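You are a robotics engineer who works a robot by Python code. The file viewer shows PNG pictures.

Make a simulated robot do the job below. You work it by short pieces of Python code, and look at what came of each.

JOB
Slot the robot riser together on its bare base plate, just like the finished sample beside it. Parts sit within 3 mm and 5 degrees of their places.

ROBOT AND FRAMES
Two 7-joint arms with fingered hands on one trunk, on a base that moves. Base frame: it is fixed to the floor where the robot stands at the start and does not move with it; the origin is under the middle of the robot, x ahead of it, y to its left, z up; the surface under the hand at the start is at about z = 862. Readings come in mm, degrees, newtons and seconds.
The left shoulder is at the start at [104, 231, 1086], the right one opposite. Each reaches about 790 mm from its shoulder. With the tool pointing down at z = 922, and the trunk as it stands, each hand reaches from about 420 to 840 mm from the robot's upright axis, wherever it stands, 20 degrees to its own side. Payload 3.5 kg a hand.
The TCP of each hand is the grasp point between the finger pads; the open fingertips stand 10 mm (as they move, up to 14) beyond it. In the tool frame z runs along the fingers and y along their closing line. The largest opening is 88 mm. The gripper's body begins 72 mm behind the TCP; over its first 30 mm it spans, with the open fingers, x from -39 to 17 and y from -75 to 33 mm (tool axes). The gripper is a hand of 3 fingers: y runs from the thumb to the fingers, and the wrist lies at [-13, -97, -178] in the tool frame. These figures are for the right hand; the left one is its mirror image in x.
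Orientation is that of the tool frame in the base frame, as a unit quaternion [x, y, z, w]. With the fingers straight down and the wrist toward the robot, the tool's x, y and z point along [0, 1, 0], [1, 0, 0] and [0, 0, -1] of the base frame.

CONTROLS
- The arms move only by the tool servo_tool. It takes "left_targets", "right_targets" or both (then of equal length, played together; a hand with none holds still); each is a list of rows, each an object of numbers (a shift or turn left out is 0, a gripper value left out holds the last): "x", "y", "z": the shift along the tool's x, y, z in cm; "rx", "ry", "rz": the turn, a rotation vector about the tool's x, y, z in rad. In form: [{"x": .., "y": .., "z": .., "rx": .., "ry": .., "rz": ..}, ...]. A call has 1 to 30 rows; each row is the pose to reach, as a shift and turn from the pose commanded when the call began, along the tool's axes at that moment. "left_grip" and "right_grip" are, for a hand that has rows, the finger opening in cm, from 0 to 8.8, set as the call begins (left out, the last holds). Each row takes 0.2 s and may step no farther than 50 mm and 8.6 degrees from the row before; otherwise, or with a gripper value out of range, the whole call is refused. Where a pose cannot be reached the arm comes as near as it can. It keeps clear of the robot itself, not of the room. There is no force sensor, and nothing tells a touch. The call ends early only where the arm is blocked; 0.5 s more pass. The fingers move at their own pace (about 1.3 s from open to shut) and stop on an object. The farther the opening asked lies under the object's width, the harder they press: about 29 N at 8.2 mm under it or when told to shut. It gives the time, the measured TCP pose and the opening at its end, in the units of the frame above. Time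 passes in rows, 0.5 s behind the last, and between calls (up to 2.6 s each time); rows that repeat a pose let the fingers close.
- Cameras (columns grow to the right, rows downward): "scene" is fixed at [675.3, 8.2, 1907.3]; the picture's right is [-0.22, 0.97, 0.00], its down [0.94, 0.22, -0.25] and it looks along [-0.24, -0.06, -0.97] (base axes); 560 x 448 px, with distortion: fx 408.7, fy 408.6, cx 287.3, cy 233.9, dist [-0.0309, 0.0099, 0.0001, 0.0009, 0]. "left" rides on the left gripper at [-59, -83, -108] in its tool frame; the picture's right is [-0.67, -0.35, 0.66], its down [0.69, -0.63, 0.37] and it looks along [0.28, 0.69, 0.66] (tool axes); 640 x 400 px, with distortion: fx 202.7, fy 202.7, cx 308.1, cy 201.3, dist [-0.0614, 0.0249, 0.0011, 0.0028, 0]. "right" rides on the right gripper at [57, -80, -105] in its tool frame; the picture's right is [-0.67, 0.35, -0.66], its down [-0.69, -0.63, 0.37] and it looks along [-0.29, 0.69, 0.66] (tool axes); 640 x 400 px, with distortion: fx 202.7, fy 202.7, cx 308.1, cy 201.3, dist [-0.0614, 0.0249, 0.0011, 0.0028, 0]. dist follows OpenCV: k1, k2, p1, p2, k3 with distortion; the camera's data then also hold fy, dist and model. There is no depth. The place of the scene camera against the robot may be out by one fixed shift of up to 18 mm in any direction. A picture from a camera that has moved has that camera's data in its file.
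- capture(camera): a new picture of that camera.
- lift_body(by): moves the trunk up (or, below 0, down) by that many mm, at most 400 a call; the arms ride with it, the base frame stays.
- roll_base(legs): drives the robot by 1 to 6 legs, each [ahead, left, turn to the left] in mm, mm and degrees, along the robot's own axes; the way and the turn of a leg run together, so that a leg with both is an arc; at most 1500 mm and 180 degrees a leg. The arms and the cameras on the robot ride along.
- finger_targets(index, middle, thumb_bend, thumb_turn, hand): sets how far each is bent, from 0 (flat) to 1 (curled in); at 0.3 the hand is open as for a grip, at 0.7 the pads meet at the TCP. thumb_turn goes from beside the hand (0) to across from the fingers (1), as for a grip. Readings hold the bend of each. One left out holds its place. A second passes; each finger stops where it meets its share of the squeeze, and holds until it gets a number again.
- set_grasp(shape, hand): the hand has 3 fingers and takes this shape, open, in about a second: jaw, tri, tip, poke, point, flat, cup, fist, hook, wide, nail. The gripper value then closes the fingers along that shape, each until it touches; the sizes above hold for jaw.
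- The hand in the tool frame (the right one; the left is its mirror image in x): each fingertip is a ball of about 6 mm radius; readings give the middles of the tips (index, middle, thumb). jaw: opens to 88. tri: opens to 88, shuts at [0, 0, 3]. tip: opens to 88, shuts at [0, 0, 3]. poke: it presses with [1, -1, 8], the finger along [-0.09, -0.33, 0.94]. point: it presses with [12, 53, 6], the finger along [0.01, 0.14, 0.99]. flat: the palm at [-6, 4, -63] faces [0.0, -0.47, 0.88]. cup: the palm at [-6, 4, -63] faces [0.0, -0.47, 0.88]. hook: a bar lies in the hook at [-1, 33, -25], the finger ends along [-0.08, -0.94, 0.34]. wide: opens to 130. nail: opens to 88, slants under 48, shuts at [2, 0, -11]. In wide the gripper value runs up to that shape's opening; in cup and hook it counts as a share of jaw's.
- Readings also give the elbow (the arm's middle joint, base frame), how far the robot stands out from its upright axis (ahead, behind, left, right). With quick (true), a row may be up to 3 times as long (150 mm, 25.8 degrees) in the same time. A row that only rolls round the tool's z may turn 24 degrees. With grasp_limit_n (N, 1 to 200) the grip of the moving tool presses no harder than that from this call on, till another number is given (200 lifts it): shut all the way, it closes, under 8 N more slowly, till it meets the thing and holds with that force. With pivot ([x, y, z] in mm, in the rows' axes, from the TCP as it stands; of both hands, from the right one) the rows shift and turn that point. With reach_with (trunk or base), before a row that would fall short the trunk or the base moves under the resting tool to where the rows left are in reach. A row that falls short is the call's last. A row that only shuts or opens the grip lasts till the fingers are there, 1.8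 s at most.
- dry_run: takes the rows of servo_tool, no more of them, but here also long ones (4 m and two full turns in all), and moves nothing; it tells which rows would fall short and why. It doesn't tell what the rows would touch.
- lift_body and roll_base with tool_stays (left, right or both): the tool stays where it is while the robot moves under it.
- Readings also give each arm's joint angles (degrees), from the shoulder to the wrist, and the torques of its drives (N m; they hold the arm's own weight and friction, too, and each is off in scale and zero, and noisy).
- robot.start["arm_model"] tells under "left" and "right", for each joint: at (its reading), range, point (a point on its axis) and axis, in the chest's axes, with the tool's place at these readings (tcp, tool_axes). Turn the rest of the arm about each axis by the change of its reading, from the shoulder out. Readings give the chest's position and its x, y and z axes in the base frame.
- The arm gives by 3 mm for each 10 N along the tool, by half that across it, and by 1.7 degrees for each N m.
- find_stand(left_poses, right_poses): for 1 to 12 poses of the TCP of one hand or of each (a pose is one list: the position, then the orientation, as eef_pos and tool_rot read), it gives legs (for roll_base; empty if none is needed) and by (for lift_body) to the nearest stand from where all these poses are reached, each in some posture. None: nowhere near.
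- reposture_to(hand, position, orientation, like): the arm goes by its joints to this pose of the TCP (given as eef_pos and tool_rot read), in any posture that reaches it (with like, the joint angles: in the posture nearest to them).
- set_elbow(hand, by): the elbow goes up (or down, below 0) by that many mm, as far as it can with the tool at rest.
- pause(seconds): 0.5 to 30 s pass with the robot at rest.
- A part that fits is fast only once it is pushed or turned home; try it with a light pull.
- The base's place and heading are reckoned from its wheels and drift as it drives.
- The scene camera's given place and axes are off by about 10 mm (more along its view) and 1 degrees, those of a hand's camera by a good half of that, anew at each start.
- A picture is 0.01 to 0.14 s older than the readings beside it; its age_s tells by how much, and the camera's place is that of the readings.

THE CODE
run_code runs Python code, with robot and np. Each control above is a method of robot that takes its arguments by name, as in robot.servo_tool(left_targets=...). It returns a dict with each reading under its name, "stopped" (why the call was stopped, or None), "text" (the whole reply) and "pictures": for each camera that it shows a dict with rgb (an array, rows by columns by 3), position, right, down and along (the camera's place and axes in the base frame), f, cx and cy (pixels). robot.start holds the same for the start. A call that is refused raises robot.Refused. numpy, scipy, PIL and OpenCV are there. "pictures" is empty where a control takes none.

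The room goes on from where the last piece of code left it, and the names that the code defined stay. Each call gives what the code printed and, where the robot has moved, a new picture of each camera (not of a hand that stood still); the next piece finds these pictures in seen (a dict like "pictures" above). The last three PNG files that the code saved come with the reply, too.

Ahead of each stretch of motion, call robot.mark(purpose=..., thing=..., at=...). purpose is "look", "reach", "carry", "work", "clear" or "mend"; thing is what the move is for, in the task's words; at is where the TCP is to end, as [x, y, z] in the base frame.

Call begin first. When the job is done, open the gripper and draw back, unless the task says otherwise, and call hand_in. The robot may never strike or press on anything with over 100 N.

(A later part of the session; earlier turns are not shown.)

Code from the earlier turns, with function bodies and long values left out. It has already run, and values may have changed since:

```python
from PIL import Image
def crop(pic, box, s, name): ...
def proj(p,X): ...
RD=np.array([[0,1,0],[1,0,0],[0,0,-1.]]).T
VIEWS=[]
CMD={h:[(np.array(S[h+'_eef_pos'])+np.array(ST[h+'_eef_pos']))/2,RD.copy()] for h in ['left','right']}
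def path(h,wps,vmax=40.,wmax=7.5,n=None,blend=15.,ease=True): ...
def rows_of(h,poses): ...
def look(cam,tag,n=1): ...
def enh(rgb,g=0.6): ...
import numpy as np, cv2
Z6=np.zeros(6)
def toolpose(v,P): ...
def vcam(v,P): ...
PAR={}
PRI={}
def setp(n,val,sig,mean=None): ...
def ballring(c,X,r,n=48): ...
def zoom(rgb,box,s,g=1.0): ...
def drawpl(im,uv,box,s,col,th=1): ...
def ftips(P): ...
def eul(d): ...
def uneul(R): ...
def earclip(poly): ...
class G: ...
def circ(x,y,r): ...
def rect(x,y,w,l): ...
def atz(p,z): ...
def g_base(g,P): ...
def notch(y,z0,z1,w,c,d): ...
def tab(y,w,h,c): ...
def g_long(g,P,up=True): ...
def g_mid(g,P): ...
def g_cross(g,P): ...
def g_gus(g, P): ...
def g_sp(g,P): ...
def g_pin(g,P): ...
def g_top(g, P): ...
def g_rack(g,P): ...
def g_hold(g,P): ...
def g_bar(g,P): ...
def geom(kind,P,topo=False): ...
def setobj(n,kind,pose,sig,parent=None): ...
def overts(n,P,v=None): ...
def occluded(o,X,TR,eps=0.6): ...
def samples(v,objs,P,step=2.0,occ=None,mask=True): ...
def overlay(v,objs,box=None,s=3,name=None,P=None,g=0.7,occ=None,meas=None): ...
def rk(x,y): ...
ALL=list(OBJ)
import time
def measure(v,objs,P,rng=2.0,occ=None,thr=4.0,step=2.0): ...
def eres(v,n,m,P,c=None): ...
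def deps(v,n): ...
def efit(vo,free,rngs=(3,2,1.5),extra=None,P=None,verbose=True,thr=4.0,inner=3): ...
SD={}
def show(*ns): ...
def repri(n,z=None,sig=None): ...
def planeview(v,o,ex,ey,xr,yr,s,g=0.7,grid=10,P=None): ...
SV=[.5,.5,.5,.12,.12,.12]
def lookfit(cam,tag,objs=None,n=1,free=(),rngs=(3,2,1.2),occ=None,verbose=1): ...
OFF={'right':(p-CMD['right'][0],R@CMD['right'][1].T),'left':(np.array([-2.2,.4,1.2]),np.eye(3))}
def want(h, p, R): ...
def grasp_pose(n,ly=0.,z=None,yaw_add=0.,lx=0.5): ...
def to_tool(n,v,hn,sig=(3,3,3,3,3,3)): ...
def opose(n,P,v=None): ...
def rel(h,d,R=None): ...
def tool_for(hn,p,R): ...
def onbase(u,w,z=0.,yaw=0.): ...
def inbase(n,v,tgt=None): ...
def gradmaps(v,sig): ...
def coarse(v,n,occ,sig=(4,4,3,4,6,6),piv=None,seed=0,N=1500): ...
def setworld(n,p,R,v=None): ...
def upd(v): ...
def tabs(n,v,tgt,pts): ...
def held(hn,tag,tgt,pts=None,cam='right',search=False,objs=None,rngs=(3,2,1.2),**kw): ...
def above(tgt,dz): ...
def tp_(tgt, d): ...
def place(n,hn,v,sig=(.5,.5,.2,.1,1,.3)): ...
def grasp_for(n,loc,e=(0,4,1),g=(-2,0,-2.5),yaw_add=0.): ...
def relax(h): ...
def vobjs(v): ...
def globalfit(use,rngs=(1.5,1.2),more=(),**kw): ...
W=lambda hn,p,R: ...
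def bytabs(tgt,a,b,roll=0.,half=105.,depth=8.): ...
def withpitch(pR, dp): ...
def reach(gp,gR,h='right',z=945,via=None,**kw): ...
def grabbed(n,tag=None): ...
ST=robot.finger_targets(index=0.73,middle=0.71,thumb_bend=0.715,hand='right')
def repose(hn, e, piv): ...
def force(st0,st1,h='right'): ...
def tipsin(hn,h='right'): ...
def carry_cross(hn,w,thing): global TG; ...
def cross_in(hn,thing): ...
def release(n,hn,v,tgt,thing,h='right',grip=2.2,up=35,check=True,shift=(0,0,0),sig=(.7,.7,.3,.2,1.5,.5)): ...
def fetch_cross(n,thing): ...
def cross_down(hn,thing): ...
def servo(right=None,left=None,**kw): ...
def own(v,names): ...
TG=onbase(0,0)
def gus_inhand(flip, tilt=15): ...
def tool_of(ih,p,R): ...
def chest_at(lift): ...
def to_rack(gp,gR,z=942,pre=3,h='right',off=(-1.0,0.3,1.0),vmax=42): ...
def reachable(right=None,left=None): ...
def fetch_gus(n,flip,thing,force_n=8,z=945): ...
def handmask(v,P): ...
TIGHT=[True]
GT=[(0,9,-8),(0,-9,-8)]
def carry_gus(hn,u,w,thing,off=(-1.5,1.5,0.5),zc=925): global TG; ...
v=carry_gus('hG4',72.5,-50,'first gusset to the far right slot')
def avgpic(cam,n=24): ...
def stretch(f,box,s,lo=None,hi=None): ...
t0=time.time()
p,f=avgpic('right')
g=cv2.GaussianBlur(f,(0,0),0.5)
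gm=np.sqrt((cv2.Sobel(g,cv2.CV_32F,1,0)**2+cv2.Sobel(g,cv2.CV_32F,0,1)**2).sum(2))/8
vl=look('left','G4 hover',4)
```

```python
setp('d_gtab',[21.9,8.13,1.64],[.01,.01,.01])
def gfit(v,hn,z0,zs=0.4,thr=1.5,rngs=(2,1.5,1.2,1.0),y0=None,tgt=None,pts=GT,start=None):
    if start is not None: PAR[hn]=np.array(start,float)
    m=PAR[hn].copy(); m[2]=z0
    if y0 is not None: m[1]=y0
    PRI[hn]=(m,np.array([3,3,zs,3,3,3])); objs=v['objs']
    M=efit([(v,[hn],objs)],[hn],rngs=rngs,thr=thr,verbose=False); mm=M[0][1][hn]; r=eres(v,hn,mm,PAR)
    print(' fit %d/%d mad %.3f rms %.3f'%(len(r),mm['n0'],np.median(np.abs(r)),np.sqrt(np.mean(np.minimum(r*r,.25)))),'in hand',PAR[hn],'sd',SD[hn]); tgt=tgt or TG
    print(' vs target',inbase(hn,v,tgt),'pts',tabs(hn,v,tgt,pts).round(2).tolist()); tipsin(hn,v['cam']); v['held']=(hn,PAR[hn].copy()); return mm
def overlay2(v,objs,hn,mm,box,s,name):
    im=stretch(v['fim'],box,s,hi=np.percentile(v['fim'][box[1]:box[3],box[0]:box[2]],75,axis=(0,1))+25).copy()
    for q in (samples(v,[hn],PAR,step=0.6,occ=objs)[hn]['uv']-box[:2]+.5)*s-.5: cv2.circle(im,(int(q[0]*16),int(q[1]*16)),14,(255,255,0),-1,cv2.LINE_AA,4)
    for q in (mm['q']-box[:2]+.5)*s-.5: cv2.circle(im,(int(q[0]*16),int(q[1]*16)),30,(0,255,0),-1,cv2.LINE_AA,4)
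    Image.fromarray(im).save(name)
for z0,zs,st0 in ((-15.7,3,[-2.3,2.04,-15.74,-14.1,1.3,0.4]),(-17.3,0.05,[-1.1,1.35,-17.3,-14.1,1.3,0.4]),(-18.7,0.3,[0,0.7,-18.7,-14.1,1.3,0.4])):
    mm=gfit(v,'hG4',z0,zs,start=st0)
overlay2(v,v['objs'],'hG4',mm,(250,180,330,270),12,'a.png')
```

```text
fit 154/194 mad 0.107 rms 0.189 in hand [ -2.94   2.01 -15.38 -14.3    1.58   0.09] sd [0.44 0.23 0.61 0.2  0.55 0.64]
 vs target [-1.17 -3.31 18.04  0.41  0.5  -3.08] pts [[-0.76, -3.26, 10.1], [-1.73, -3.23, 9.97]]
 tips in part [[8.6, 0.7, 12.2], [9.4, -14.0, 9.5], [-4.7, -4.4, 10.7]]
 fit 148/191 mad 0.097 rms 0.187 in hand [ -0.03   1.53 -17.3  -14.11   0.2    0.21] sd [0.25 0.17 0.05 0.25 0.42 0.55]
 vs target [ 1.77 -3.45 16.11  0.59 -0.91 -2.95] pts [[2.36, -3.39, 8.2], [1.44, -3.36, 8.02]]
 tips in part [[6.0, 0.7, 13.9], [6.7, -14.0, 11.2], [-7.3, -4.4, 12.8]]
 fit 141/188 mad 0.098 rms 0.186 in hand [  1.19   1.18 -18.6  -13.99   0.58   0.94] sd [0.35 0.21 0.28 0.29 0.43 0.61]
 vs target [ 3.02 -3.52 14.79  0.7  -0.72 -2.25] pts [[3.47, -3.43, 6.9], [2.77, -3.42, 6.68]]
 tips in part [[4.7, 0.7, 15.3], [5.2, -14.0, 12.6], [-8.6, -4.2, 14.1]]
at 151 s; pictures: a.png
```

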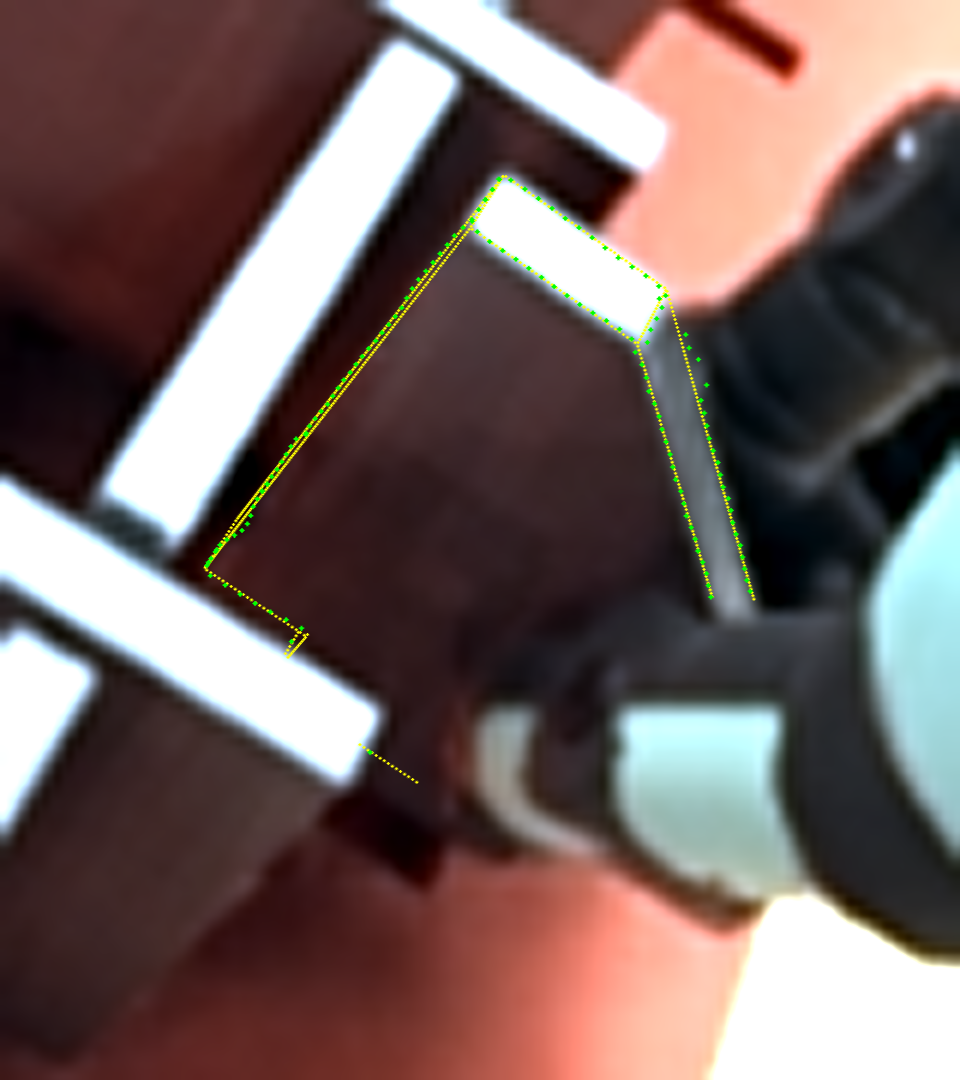

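```python
for z0,zs,st0 in ((-18.7,0.3,[-3.5,1.0,-18.7,-14.1,6,1]),(-18.7,2,[-3.5,1.0,-18.7,-14.1,6,1]),(-18.7,0.3,[-4.3,1.0,-18.7,-14.1,7,1])):
    mm=gfit(v,'hG4',z0,zs,start=st0)
overlay2(v,v['objs'],'hG4',mm,(250,180,330,270),12,'a.png')
```

```text
fit 144/187 mad 0.099 rms 0.192 in hand [  1.08   1.19 -18.58 -13.99   0.76   1.03] sd [0.35 0.22 0.28 0.3  0.42 0.61]
 vs target [ 2.9  -3.51 14.8   0.69 -0.56 -2.16] pts [[3.32, -3.42, 6.91], [2.65, -3.41, 6.69]]
 tips in part [[4.8, 0.7, 15.3], [5.3, -14.0, 12.6], [-8.6, -4.2, 14.1]]
 fit 148/193 mad 0.114 rms 0.180 in hand [ -2.54   1.82 -16.05 -14.25   2.29   0.81] sd [0.46 0.28 0.63 0.26 0.44 0.54]
 vs target [-0.76 -3.35 17.35  0.44  1.03 -2.37] pts [[-0.53, -3.29, 9.42], [-1.28, -3.27, 9.28]]
 tips in part [[8.1, 0.6, 12.9], [8.7, -14.1, 10.2], [-5.2, -4.3, 11.3]]
 fit 141/189 mad 0.094 rms 0.196 in hand [  1.04   1.15 -18.58 -14.03   0.81   1.  ] sd [0.39 0.22 0.29 0.3  0.48 0.63]
 vs target [ 2.86 -3.54 14.79  0.66 -0.5  -2.19] pts [[3.27, -3.46, 6.89], [2.59, -3.45, 6.69]]
 tips in part [[4.8, 0.7, 15.3], [5.3, -14.0, 12.6], [-8.5, -4.2, 14.1]]
at 151 s; pictures: a.png
```

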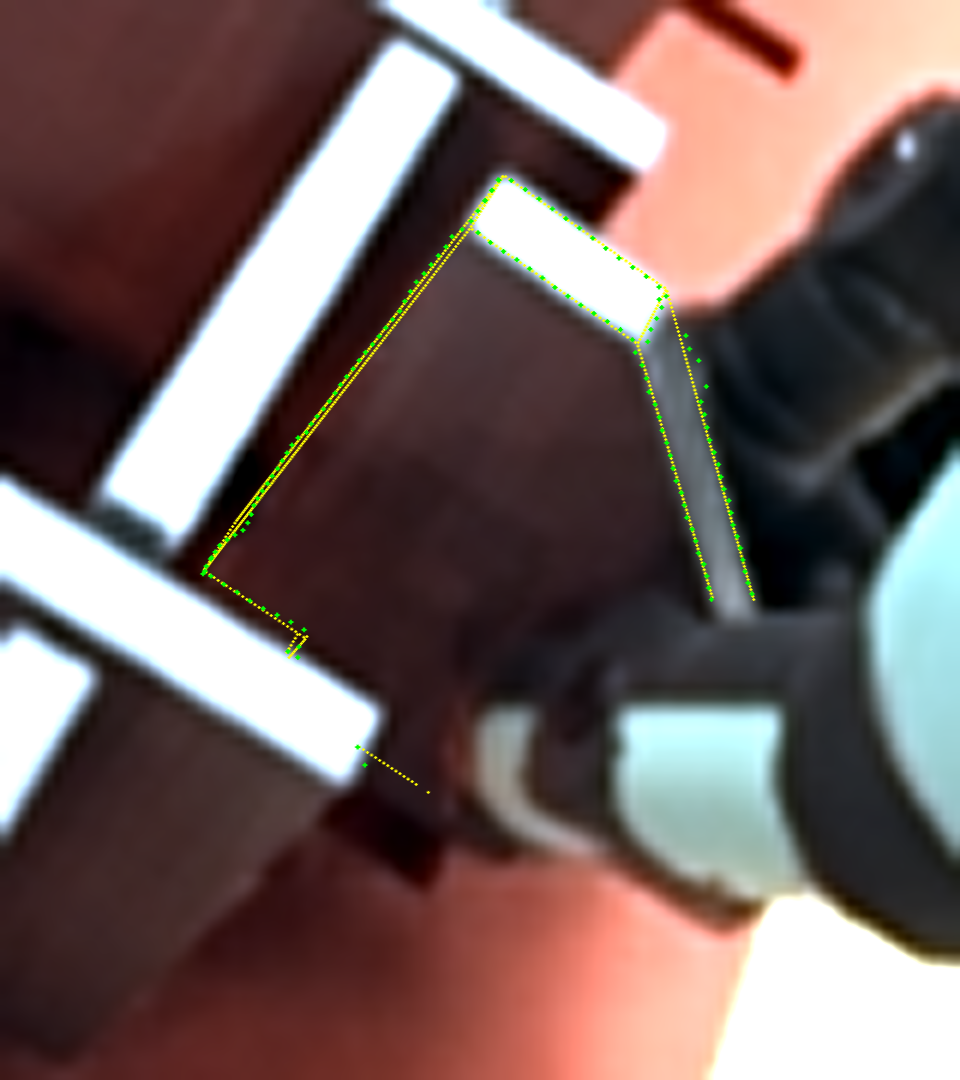

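```python
box=(266,228,306,264); s=26; im=stretch(v['fim'],box,s,lo=np.array([25,35,45.]),hi=np.array([75,70,80.])).copy(); c=vcam(v,PAR); im0=im.copy()
print(v['fim'][240:256,283])
pb,Rb=opose('base',PAR); q=atz(rect(72.43,-50,22.75,5.85),0); q=np.vstack([q,q[:1]]); drawpl(im,proj(c,q@Rb.T+pb),box,s,(255,255,0))
Image.fromarray(np.hstack([im])).save('a.png')
```

```text
[[36.29 52.17 67.12]
 [36.96 52.71 67.92]
 [36.79 52.62 67.96]
 [36.62 52.54 68.04]
 [36.25 52.62 68.08]
 [35.58 52.25 67.88]
 [34.   51.25 67.25]
 [29.54 47.38 64.17]
 [24.92 43.25 60.75]
 [24.08 42.79 60.71]
 [24.71 42.54 60.46]
 [26.12 41.71 58.92]
 [32.75 44.42 60.  ]
 [49.5  56.42 70.33]
 [58.46 61.71 74.25]
 [59.54 60.88 73.04]]
at 151 s; pictures: a.png
```

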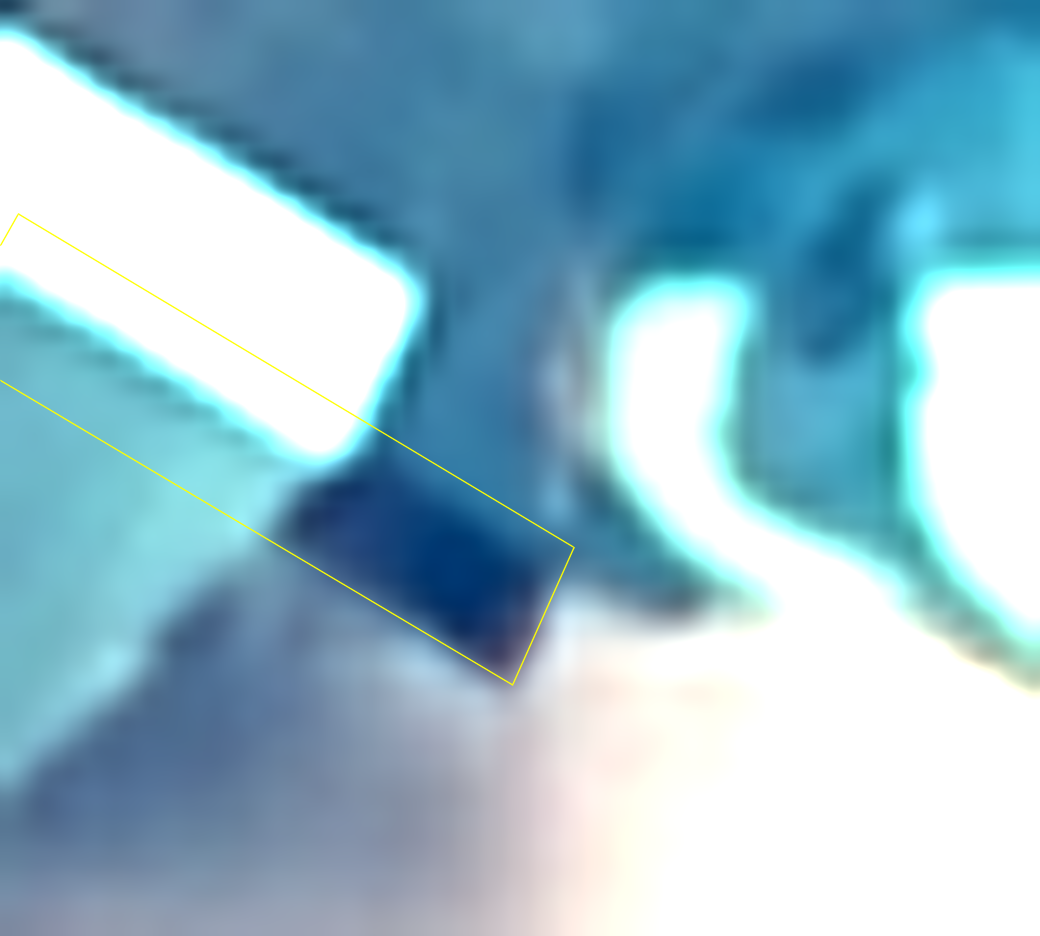

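```python
import inspect
print(v['id'], v['objs'])
box=(250,205,330,275)
def ov(ih,box=box,s=11):
    PAR['hG4']=np.array(ih,float)
    im=stretch(v['fim'],box,s,hi=np.percentile(v['fim'][box[1]:box[3],box[0]:box[2]],75,axis=(0,1))+25).copy()
    sm=samples(v,v['objs'],PAR,step=0.8,occ=v['objs'])
    for n,ss in sm.items():
        for q in (ss['uv']-box[:2]+.5)*s-.5: cv2.circle(im,(int(q[0]*16),int(q[1]*16)),16,(255,255,0) if n=='hG4' else (255,0,0),-1,cv2.LINE_AA,4)
    return im
keep=PAR['hG4'].copy()
Image.fromarray(stretch(v['fim'],box,11,hi=np.percentile(v['fim'][box[1]:box[3],box[0]:box[2]],75,axis=(0,1))+25)).save('a.png')
Image.fromarray(ov([-3.3,0.5,-18.6,-14.8,3,2.5])).save('b.png')
Image.fromarray(ov(keep)).save('c.png')
PAR['hG4']=keep
```

```text
95 ['base', 'rack', 'hold', 'G3', 'G2', 'G1', 'S1', 'S2', 'S3', 'S4', 'P1', 'P2', 'P3', 'P4', 'T1', 'T2', 'bar1', 'bar2', 'L1p', 'L3p', 'C4p', 'C3p', 'C2p', 'C1p', 'L2p', 'hG4']
at 151 s; pictures: a.png, b.png, c.png
```

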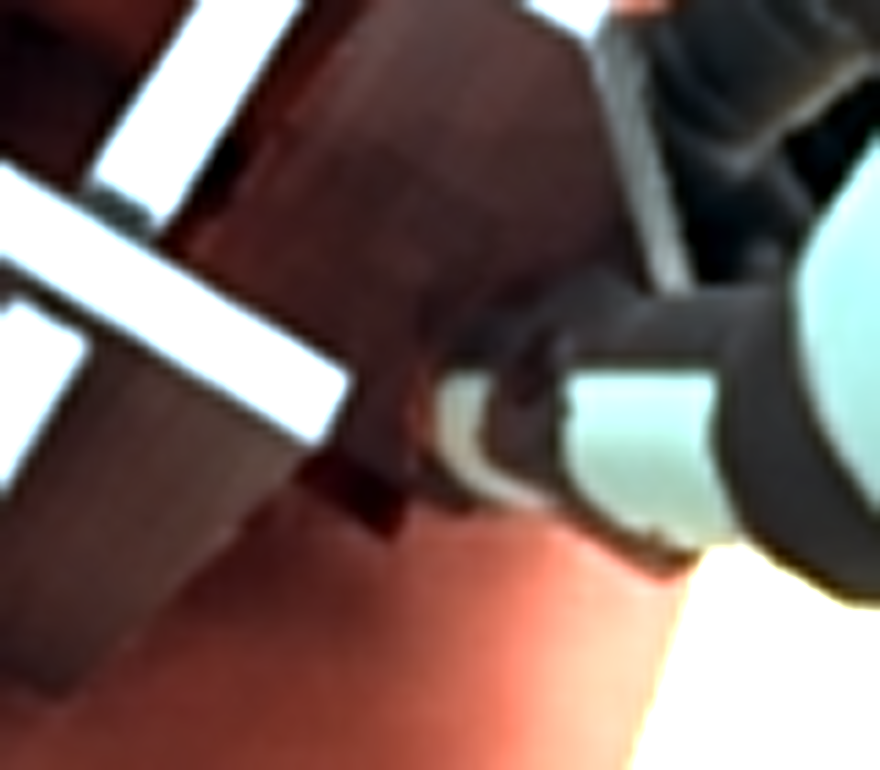

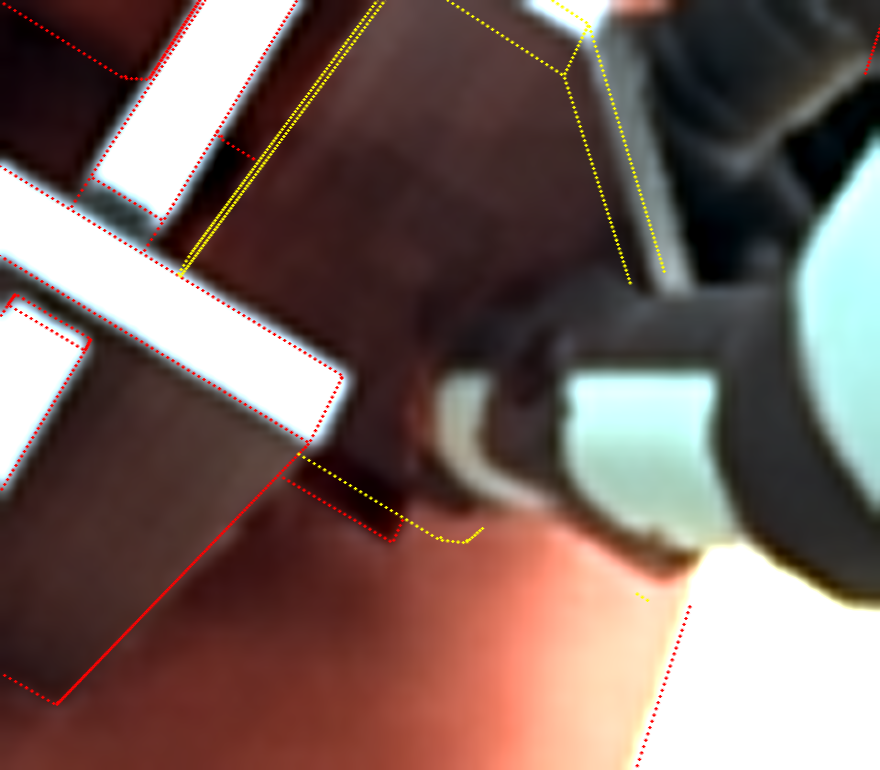

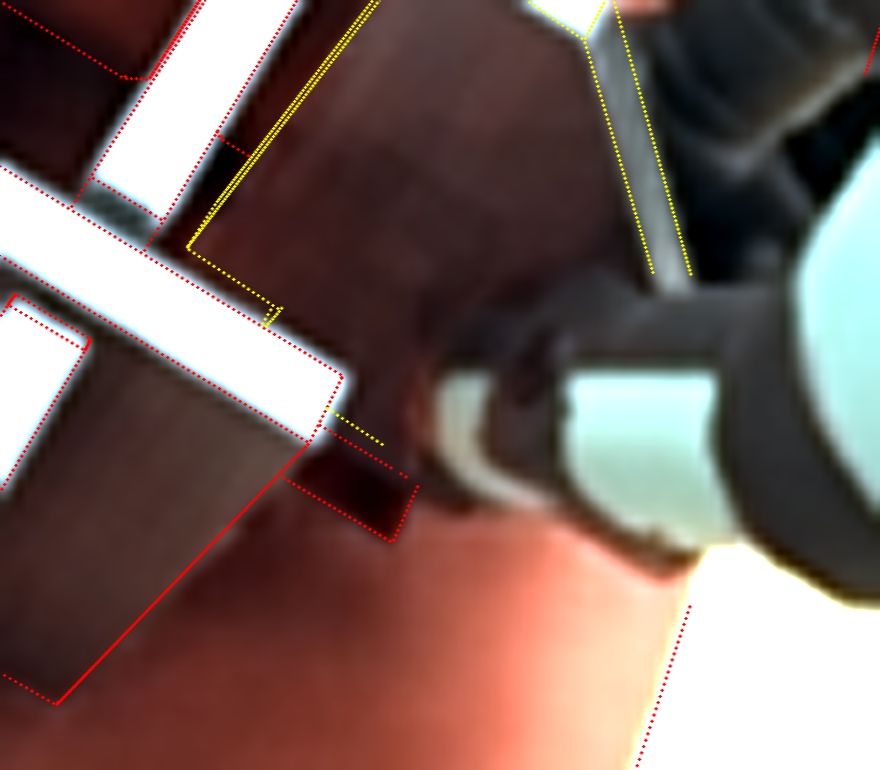

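```python
V0=overts('hG4',PAR,v); p0,R0=opose('hG4',PAR,v); L=(V0-p0)@R0
print(L.round(2))
print(proj(vcam(v,PAR),V0).round(1))
box2=(270,225,325,270)
Image.fromarray(stretch(v['fim'],box2,16,lo=np.array([20,10,10]),hi=np.array([110,70,70]))).save('a.png')
Image.fromarray(zoom(v['fim'].clip(0,255).astype(np.uint8),(220,150,380,300),6,0.6)).save('b.png')
print(v['fim'][240:256,278:296,0].round(0).astype(int))
```

```text
[[ -2.44 -25.11   0.  ]
 [ -2.44 -10.95  -0.  ]
 [ -2.44 -10.95  -6.49]
 [ -2.44  -9.31  -8.13]
 [ -2.44   9.31  -8.13]
 [ -2.44  10.95  -6.49]
 [ -2.44  10.95  -0.  ]
 [ -2.44  19.5    0.  ]
 [ -2.44  19.5   44.7 ]
 [ -2.44   7.91  44.7 ]
 [ -2.44 -25.11   9.78]
 [  2.44 -25.11   0.  ]
 [  2.44 -10.95   0.  ]
 [  2.44 -10.95  -6.49]
 [  2.44  -9.31  -8.13]
 [  2.44   9.31  -8.13]
 [  2.44  10.95  -6.49]
 [  2.44  10.95   0.  ]
 [  2.44  19.5   -0.  ]
 [  2.44  19.5   44.7 ]
 [  2.44   7.91  44.7 ]
 [  2.44 -25.11   9.78]]
[[309.8 255.6]
 [296.3 246.8]
 [293.1 249.5]
 [290.7 249.1]
 [273.1 237.6]
 [272.2 235.8]
 [275.  232.7]
 [266.5 227.1]
 [288.7 198.5]
 [302.6 208.2]
 [315.5 251.7]
 [311.6 251.1]
 [298.4 242.4]
 [295.1 245.2]
 [292.8 244.8]
 [275.6 233.4]
 [274.7 231.7]
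 [277.5 228.5]
 [269.2 222.9]
 [291.5 194.1]
 [305.  203.6]
 [317.3 247.1]]
[[131 137 129  67  35  36  38  39  40  44  48  53  68  73  77  74  53  39]
 [129 131  97  44  33  37  38  39  40  48  49  58  74  76  79  72  46  40]
 [131 121  67  34  35  37  37  38  42  52  51  60  76  77  79  69  44  42]
 [128  95  47  33  37  37  36  37  41  51  54  62  78  79  80  65  45  42]
 [107  70  37  34  36  36  36  36  39  48  55  62  78  80  78  58  43  43]
 [ 65  44  32  34  35  36  35  36  39  45  48  57  74  80  79  63  44  42]
 [ 37  30  30  31  33  34  35  36  39  45  39  44  64  77  79  71  48  42]
 [ 31  31  30  29  28  30  33  35  38  45  37  35  47  68  79  79  65  50]
 [ 33  32  30  28  26  25  27  32  35  38  37  36  37  50  70  79  80  75]
 [ 37  34  31  28  25  24  25  28  32  37  39  38  37  39  50  65  78  85]
 [ 42  38  34  30  26  25  25  28  34  46  48  43  40  39  40  50  60  72]
 [ 45  45  42  36  30  26  28  33  42  60  63  58  53  48  50  60  63  68]
 [ 46  48  48  48  43  33  32  37  49  67  70  70  69  69  72  76  77  80]
 [ 48  51  53  57  56  50  42  43  59  71  73  75  77  79  81  82  84  87]
 [ 48  51  53  56  59  58  58  56  65  70  72  74  77  79  80  81  84  87]
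 [ 47  50  52  56  58  60  62  62  65  70  73  75  78  80  81  82  84  88]]
at 151 s; pictures: a.png, b.png
```

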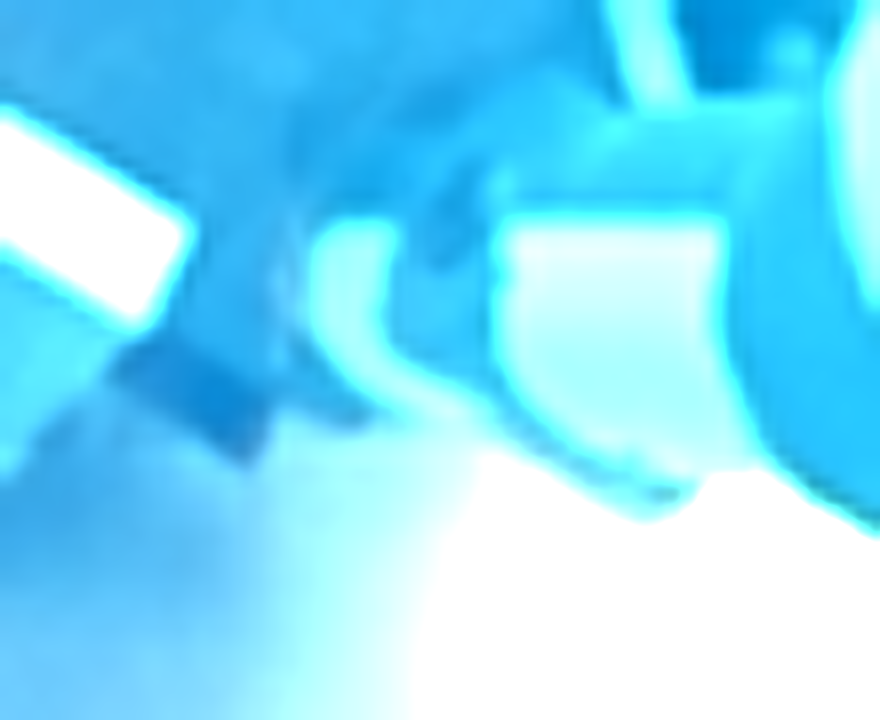

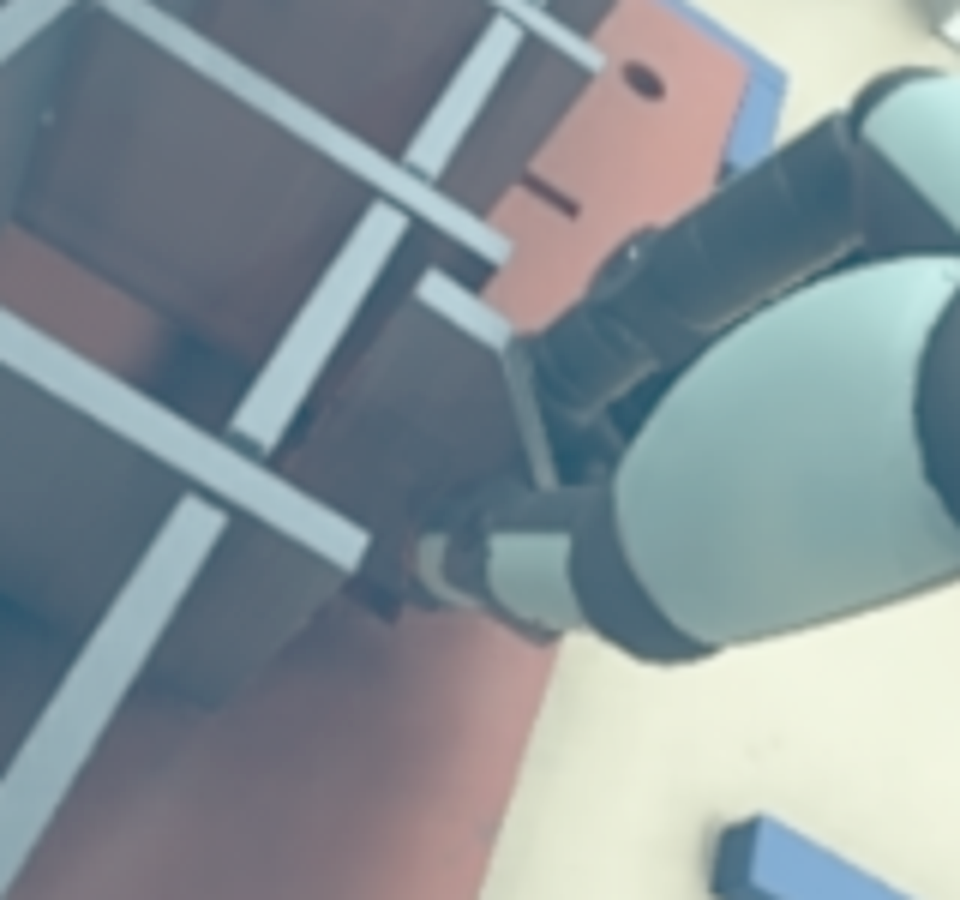

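```python
def edgept(im,p,nr,rng=2.0):
    nr=np.array(nr,float); nr/=np.linalg.norm(nr); off=np.arange(-rng-.75,rng+.76,.125); Q=(np.array(p)+off[:,None]*nr).astype(np.float32)
    pr=cv2.remap(im,Q[None,:,0],Q[None,:,1],cv2.INTER_CUBIC)[0]; g=np.linalg.norm(pr[12:]-pr[:-12],axis=1); k=g.argmax(); return np.array(p)+off[6:-6][k]*nr,g[k]
sh=[edgept(v['fim'],(x,253.3+(x-302.5)*0.62),(-.55,.83)) for x in (303,305,307,308.5)]
print(sh)
def linecon(v,hn,items):
    def f(P):
        uv=proj(vcam(v,P),overts(hn,P,v)); out=[]
        for i,j,q,s in items:
            t=uv[j]-uv[i]; t/=np.linalg.norm(t); out.append(((np.array(q)-uv[i])@np.array([-t[1],t[0]]))/s)
        return np.array(out)
    return f
items=[(3,4,q,0.2) for q in [(281.6,246.5),(283.7,247.7),(285.4,248.6),(288,250.4)]]+[(0,1,q,0.2) for q,g in sh]
for z0,zs in((-18.7,0.4),(-18.7,1.5)):
    PAR['hG4']=np.array([-1,1.15,-18.6,-14,3,1.]); PRI['hG4']=(np.array([-1,1,z0,-14.5,2,2.]),np.array([3,3,zs,3,3,3]))
    ex=linecon(v,'hG4',items)
    PAR['hG4']=keep.copy()
    M=efit([(v,['hG4'],v['objs'])],['hG4'],rngs=(1.5,1.2,1,1,1),thr=3,extra=ex,verbose=False); mm=M[0][1]['hG4']; r=eres(v,'hG4',mm,PAR)
    print(len(r),np.median(np.abs(r)),ex(PAR).round(1),PAR['hG4'],SD['hG4']); print(inbase('hG4',v,TG),tabs('hG4',v,TG,GT).round(2)); tipsin('hG4')
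overlay2(v,v['objs'],'hG4',mm,(255,188,330,268),11,'a.png')
```

```text
[(array([303.07, 253.51]), np.float32(78.59096)), (array([305.07, 254.75]), np.float32(74.51782)), (array([306.93, 256.19]), np.float32(69.01701)), (array([308.36, 257.23]), np.float32(70.439804))]
144 0.19577594513117658 [-1.5 -0.8  0.  -0.4  0.5  0.8 -0.2 -0.7] [ -1.37   1.05 -18.1  -14.16   3.63   1.21] [0.24 0.23 0.35 0.31 0.25 0.31]
[ 0.43 -3.64 15.19  0.52  2.26 -1.99] [[ 0.43 -3.56  7.27]
 [-0.19 -3.55  7.11]]
 tips in part [[6.5, 0.8, 15.2], [7.1, -13.9, 12.5], [-6.8, -4.0, 13.3]]
147 0.11321373151927033 [-1.5 -0.8  0.  -0.5  0.7  1.  -0.  -0.5] [ -2.54   1.71 -16.31 -14.23   2.83   1.16] [0.36 0.26 0.54 0.27 0.32 0.31]
[-0.76 -3.38 17.07  0.45  1.48 -2.04] [[-0.65 -3.32  9.14]
 [-1.29 -3.3   9.  ]]
 tips in part [[8.0, 0.6, 13.3], [8.5, -14.1, 10.6], [-5.4, -4.3, 11.6]]
at 151 s; pictures: a.png
```

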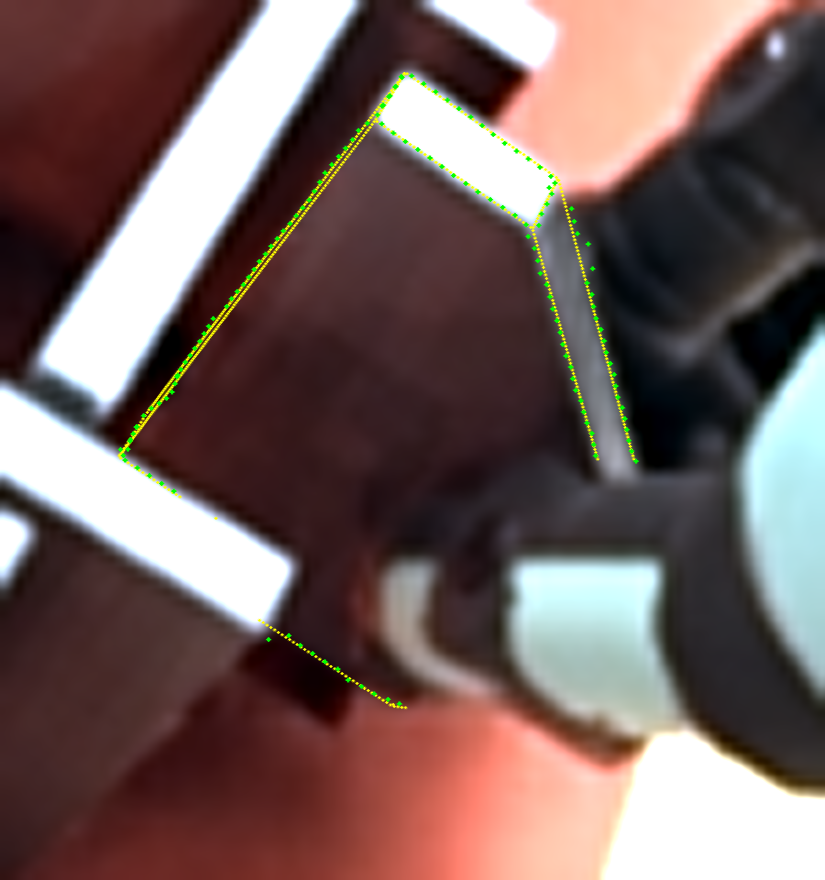

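```python
print(type(VIEWS), VIEWS[-1].keys() if isinstance(VIEWS,list) else None)
for vv in VIEWS:
    if 'held' in vv and vv['cam']=='right':
        hn,d=vv['held']; st=vv.get('st')
        try:
            T=np.array([(eul(d[3:]).T@(RD@np.array(t)-d[:3])) for t in st['right_fingertips']])
            print(vv['id'],vv['tag'],d.round(1),T[:,0].round(1), 'mid %.2f'%((T[:2,0].min()+T[2,0])/2 if T[2,0]<0 else (T[:2,0].max()+T[2,0])/2))
        except Exception as e: print(vv['id'],e); break
```

```text
<class 'list'> dict_keys(['cam', 'pic', 'st', 'tag', 'epoch', 'id', 'cmd'])
10 lifted L1 [ -4.9   1.1 -40.6   3.2   4.4   3.2] [ 5.7  7.3 -5.5] mid 0.12
11 hover L1 [ -5.5   0.5 -40.9   2.1   5.2  -1.4] [ 5.5  6.5 -5.3] mid 0.12
13 L1 hover2 [ -5.8   2.9 -41.2   2.2   5.5 -13.9] [ 6.5  7.9 -4.6] mid 0.94
14 L1 hover3 [ -6.    2.8 -41.2   2.7   5.9 -11.7] [ 6.5  6.6 -4.8] mid 0.84
16 L1 hover4 [ -7.3   2.9 -41.    4.6   8.2  -3.5] [ 5.4  7.3 -5.7] mid -0.15
17 L1 still [ -7.3   2.9 -41.    4.6   8.2  -3.5] [ 5.4  7.4 -5.7] mid -0.14
18 L1 still [ -8.5   1.3 -40.9   5.5   9.6   2.3] [ 5.9  5.8 -5.2] mid 0.32
19 L1 still [ -8.5   1.3 -40.9   5.4   9.6   2.1] [ 6.   5.9 -5.2] mid 0.36
20 L1 12N [ -8.1  -0.2 -42.3   4.5   7.    2.9] [ 6.3  8.  -6.1] mid 0.13
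21 L1 12N [ -7.5   1.7 -42.6   6.1   6.    2.3] [ 7.4  8.  -5.5] mid 0.92
22 L1 enter [ -6.1   2.1 -42.6   6.7   4.3   1.6] [ 7.1  8.  -5.7] mid 0.72
23 L1 enter2 [ -5.6   2.3 -42.8   5.9   3.7   1.5] [ 7.1  8.  -5.2] mid 0.93
24 L1 home [ -5.4   2.4 -42.4   5.9   3.4   1.4] [ 7.   8.  -6.9] mid 0.06
28 L3 lifted [ -4.1   0.4 -37.7   0.5   2.5   0.9] [ 6.   7.2 -5.7] mid 0.15
29 L3 hover [ -3.8  -1.  -38.6  -0.2   2.5  -9.1] [ 6.7  6.4 -6. ] mid 0.20
30 L3 hover2 [ -4.9   0.2 -38.4   1.8   2.5   8. ] [ 6.4  6.4 -5.9] mid 0.23
31 L3 hover3 [ -4.3  -1.7 -39.3  -0.3   2.7  -1.8] [ 7.   5.9 -5.7] mid 0.07
32 L3 land [ -4.3  -0.7 -39.7   0.3   2.7  -5.3] [ 6.7  7.  -6.8] mid -0.09
33 L3 walk1 [ -4.4  -1.2 -39.   -0.5   2.9  -5.3] [ 6.7  7.  -6.2] mid 0.23
34 L3 walk2 [ -3.6  -0.3 -39.3   0.6   1.7  -7. ] [ 6.5  7.3 -5.4] mid 0.56
35 L3 backstop [ -3.   -0.4 -39.3   0.6   6.   -7. ] [ 7.1  7.  -5.7] mid 0.62
36 L3 hover5 [ -5.3   0.3 -39.9  -1.5  10.1 -16.4] [ 7.3  7.1 -5.6] mid 0.73
37 L3 hover5 [ -5.4   0.4 -39.9  -1.5  10.3 -16.6] [ 7.7  7.1 -5.6] mid 0.74
38 L3 hover6 [ -6.4   0.4 -40.   -1.8  11.6 -16.8] [ 7.   7.2 -5.6] mid 0.71
39 L3 enter [ -6.2  -0.3 -40.1  -2.7  11.  -16.7] [ 7.   7.1 -5.6] mid 0.68
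40 L3 home [ -5.7  -0.2 -39.2  -2.7  10.9 -16.7] [ 8.  7. -6.] mid 0.49
44 C4 regrip [ -4.1  -1.9 -38.5  -0.2  -1.1 -12.3] [ 9.9 13.2 -6.6] mid 1.69
45 C4 regrip2 [ -4.1  -0.7 -38.4  -0.1   1.3 -12. ] [ 7.1  7.9 -2.4] mid 2.32
46 C4 lift1 [ -2.8  -0.4 -38.5  -0.4  -1.9 -11.5] [ 6.9  8.  -0.7] mid 3.06
47 C4 hover [  2.3  -1.4 -38.8  -3.2 -11.   -0.3] [5.7 8.1 0.9] mid 4.53
48 C4 hover2 [  2.7  -1.2 -38.9  -3.5 -11.9  -2.6] [7.4 7.6 0.9] mid 4.24
50 C4 half [  3.7  -1.7 -38.6  -3.6 -13.2  -3.1] [7.1 7.3 0.4] mid 3.88
51 C4 in [  4.   -1.3 -38.5  -3.2 -13.7  -2.9] [7.2 7.4 0.5] mid 3.96
52 C4 home [  3.9  -1.5 -38.1  -2.9 -13.9  -2.8] [7.2 7.5 0.9] mid 4.18
54 C4 on thumb [-15.6  -0.3 -38.6  -1.4 -14.2  -2.5] [40.5 40.1  3.5] mid 22.03
56 C4 reseat [ -9.3   0.4 -39.2  -0.  -14.2  -6.9] [34.  34.8  0.5] mid 17.69
57 C4 reseat2 [ -6.8   0.5 -38.2   1.7 -16.9  -7.9] [32.4 33.7  1. ] mid 17.36
58 C4 in2 [ -8.5   0.1 -40.    0.5 -13.9  -7.7] [33.1 34.2  0.5] mid 17.33
59 C4 home2 [ -7.6   0.2 -38.7   0.4 -16.   -7.3] [33.  34.  -0.1] mid 16.47
65 hC3 hover [ -3.1   0.7 -26.5   4.3   3.3   5.8] [ 6.4  7.3 -6.6] mid -0.07
66 C3 hover2 [ -3.2   2.2 -26.7   7.    2.1   5. ] [ 6.8  7.9 -6. ] mid 0.41
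67 hC3 half [ -3.2   2.6 -26.9   7.6   1.7   6.4] [ 6.9  7.6 -6. ] mid 0.47
68 hC3 in [ -3.    2.3 -26.9   6.6   1.4   6.4] [ 6.9  7.7 -6. ] mid 0.47
69 hC3 home [ -3.1   2.4 -25.9   6.6   1.1   6.4] [ 6.2  7.9 -5.8] mid 0.21
73 hC2 hover [ -5.1   2.2 -22.8   2.9   4.9   6.8] [ 7.2  7.1 -6.1] mid 0.51
74 hC2 half [ -5.1   2.7 -22.6   3.5   4.5   6.4] [ 7.3  7.3 -5.9] mid 0.66
75 hC2 in [ -4.8   2.6 -22.9   3.1   3.9   6.5] [ 7.1  7.2 -6.1] mid 0.51
76 hC2 home [ -5.    2.5 -22.    3.6   3.7   7.1] [ 6.7  7.4 -5.7] mid 0.52
80 hC1 hover [ -3.1   0.6 -23.1   1.    2.9   1.4] [ 5.5  6.6 -6.2] mid -0.34
81 C1 hover [ -2.9   1.  -23.1   0.8   2.    2.5] [ 6.6  6.6 -5.9] mid 0.31
82 hC1 half [ -3.    1.1 -23.    0.5   2.    1.9] [ 6.5  6.7 -5.9] mid 0.29
83 hC1 in [ -2.8   1.2 -23.3   0.7   1.6   1.8] [ 6.5  6.7 -6. ] mid 0.26
84 hC1 home [ -3.    1.2 -22.5   0.9   1.8   1.9] [ 6.7  6.9 -5.8] mid 0.42
88 L2 hover [ -3.9   0.3 -39.2  -1.6   4.9   3.5] [ 5.2  6.4 -6.8] mid -0.79
89 L2 hover [ -4.2   1.  -42.9   0.7   4.    3.6] [ 5.8  6.9 -6.2] mid -0.19
90 L2 in [ -4.9   0.6 -43.    0.3   5.1   3.6] [ 5.8  6.9 -6.3] mid -0.24
91 L2 home [ -4.8   0.6 -42.6   0.6   4.9   3.6] [ 5.9  6.9 -6.2] mid -0.18
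95 hG4 hover [  1.    1.2 -18.6 -14.    0.8   1. ] [ 4.8  5.3 -8.5] mid -1.86
at 151 s; pictures: none, as the robot has not moved
```

```python
PAR['hG4']=np.array([-1.8,1.3,-17.5,-14.2,3.4,1.2]); PRI['hG4']=(PAR['hG4'].copy(),np.array([3,3,.15,3,3,3]))
M=efit([(v,['hG4'],v['objs'])],['hG4'],rngs=(1.2,1,1),thr=3,extra=ex,verbose=False)
print(PAR['hG4'],inbase('hG4',v,TG),tabs('hG4',v,TG,GT).round(2)); tipsin('hG4'); upd(v)
robot.mark(purpose='carry',thing='gusset into far right slot',at=tool_for('hG4',*TG)[0].tolist())
ps=[W('hG4',*tp_(TG,[0,-1.6,12,0,0,0])),W('hG4',*tp_(TG,[0,-0.6,9.6,0,0,0]))]
servo(right=ps)
def hfit(hn,tag,tgt=None,n=3,zs=0.25,cam='right',pts=GT,rngs=(1.5,1.2,1,1)):
    tgt=tgt or TG; objs=ALL+[hn]; v=look(cam,tag); v['fim']=avgpic(cam,n) if n>1 else v['pic']['rgb'].astype(np.float32)
    setp('v%d'%v['id'],Z6,SV); v['objs']=objs
    efit([(v,objs[:-1],objs)],['v%d'%v['id']],rngs=(3,2,1.2),verbose=False); upd(v)
    PRI[hn]=(PAR[hn].copy(),np.array([1,1,zs,1.5,1.5,1.5]))
    M=efit([(v,[hn],objs)],[hn],rngs=rngs,thr=2.5,verbose=False); mm=M[0][1][hn]; r=eres(v,hn,mm,PAR); v['mm']=mm
    print(' view',v['id'],'fit %d/%d mad %.2f'%(len(r),mm['n0'],np.median(np.abs(r))),'in hand',PAR[hn],'off',OFF[cam][0])
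    print(' vs target',inbase(hn,v,tgt),'pts',tabs(hn,v,tgt,pts).round(2).tolist()); tipsin(hn,cam); v['held']=(hn,PAR[hn].copy()); return v
```

```text
[ -1.81   1.29 -17.43 -14.2    3.33   1.19] [-0.01 -3.54 15.89  0.48  1.97 -2.01] [[ 0.03 -3.47  7.97]
 [-0.6  -3.46  7.82]]
 tips in part [[7.1, 0.7, 14.5], [7.6, -14.0, 11.8], [-6.3, -4.1, 12.7]]
right pos [486.8   0.9 886.8] yaw 84.3 err [-1.7  -0.23  0.83] [-0.1  -0.13 -0.21] open 0.1 q [54.9, 14.7, -47.2, 48.0, 113.3, -80.4, -34.0]
at 152 s; pictures: scene, right
```

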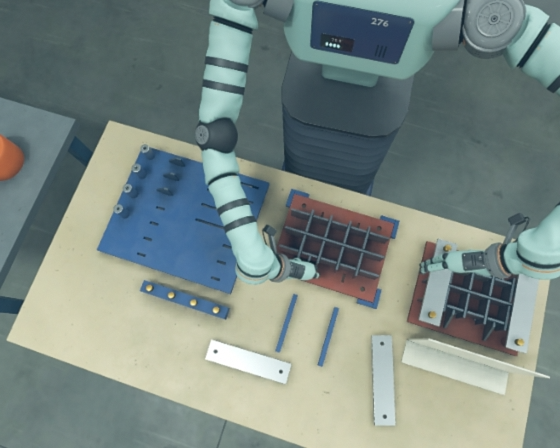

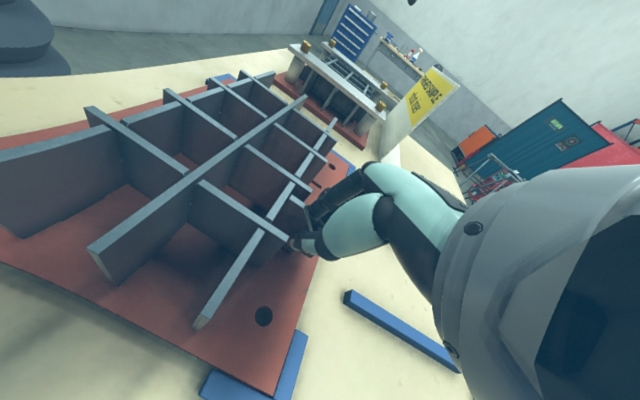

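```python
def hfit(hn,tag,tgt=None,n=4,zs=0.2,cam='right',pts=GT,rngs=(1.5,1.2,1,1),sg=(.4,.5,None,1,.8,1.5)):
    tgt=tgt or TG; objs=ALL+[hn]; v=look(cam,tag)
    if n>1: v['fim']=avgpic(cam,n)[1]
    setp('v%d'%v['id'],Z6,SV); v['objs']=objs
    efit([(v,objs[:-1],objs)],['v%d'%v['id']],rngs=(3,2,1.2),verbose=False); upd(v)
    s=list(sg); s[2]=zs; PRI[hn]=(PAR[hn].copy(),np.array(s,float))
    M=efit([(v,[hn],objs)],[hn],rngs=rngs,thr=2.5,verbose=False); mm=M[0][1][hn]; r=eres(v,hn,mm,PAR); v['mm']=mm
    print(' view',v['id'],'fit %d/%d mad %.2f'%(len(r),mm['n0'],np.median(np.abs(r))),'in hand',PAR[hn],'off',OFF[cam][0])
    print(' vs target',inbase(hn,v,tgt),'pts',tabs(hn,v,tgt,pts).round(2).tolist()); tipsin(hn,cam); v['held']=(hn,PAR[hn].copy()); return v
v=hfit('hG4','G4 low',n=8)
overlay2(v,v['objs'],'hG4',v['mm'],(255,188,330,268),11,'a.png')
```

```text
view 97 fit 131/162 mad 0.16 in hand [ -1.59   0.84 -17.34 -14.87   2.84   0.08] off [-1.41  0.52  0.6 ]
 vs target [ 1.29 -1.21  9.93 -0.53  0.03 -1.13] pts [[1.46, -1.29, 1.84], [1.1, -1.28, 2.01]]
 tips in part [[6.9, 1.2, 14.5], [7.7, -13.5, 11.7], [-6.3, -3.9, 12.7]]
at 152 s; pictures: a.png
```

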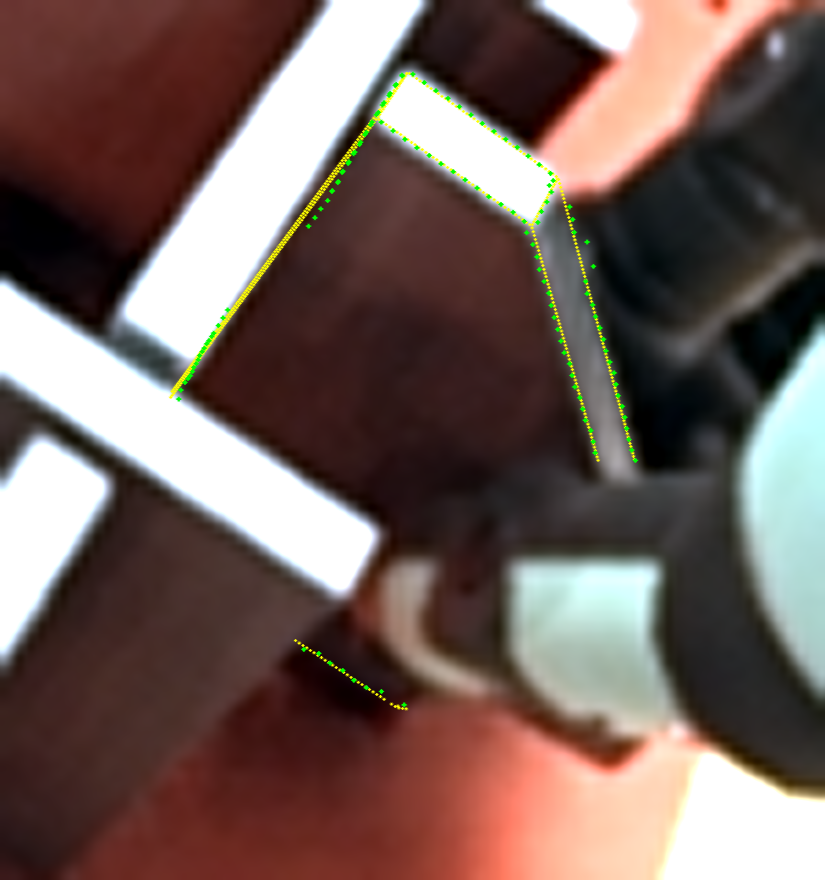

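```python
PAR['hG4']=np.array([-1.75,1.15,-17.4,-14.4,3.2,0.9]); print(inbase('hG4',v,TG))
st0=dict(ST)
servo(right=[W('hG4',*tp_(TG,[0,-0.6,9.2,0,0,0])),W('hG4',*tp_(TG,[0,-0.6,8.0,0,0,0])),W('hG4',*tp_(TG,[0,-0.5,5.0,0,0,0]))])
print(force(st0,ST))
v=hfit('hG4','G4 enter',n=6)
overlay2(v,v['objs'],'hG4',v['mm'],(255,188,330,268),11,'a.png')
```

```text
[ 1.14 -0.9   9.94 -0.1   0.19 -0.31]
right pos [487.8   0.1 883.3] yaw 84.7 err [-0.23  0.1   2.27] [ 0.11  0.1  -0.1 ] open 0.1 q [55.0, 13.9, -46.7, 45.9, 114.0, -80.9, -35.9]
(array([-0.31, -0.05,  0.44]), array([-0.15,  0.19, -0.11,  0.56, -0.04,  0.04,  0.03]))
 view 98 fit 104/144 mad 0.10 in hand [ -1.38   1.2  -17.28 -14.18   3.53  -0.34] off [-0.97  1.06  1.42]
 vs target [ 0.97 -0.85  5.98  0.44  0.43 -0.99] pts [[1.07, -0.79, -1.95], [0.76, -0.78, -2.09]]
 tips in part [[6.5, 1.1, 14.4], [7.4, -13.6, 11.8], [-6.7, -4.1, 12.5]]
at 153 s; pictures: scene, right, a.png
```

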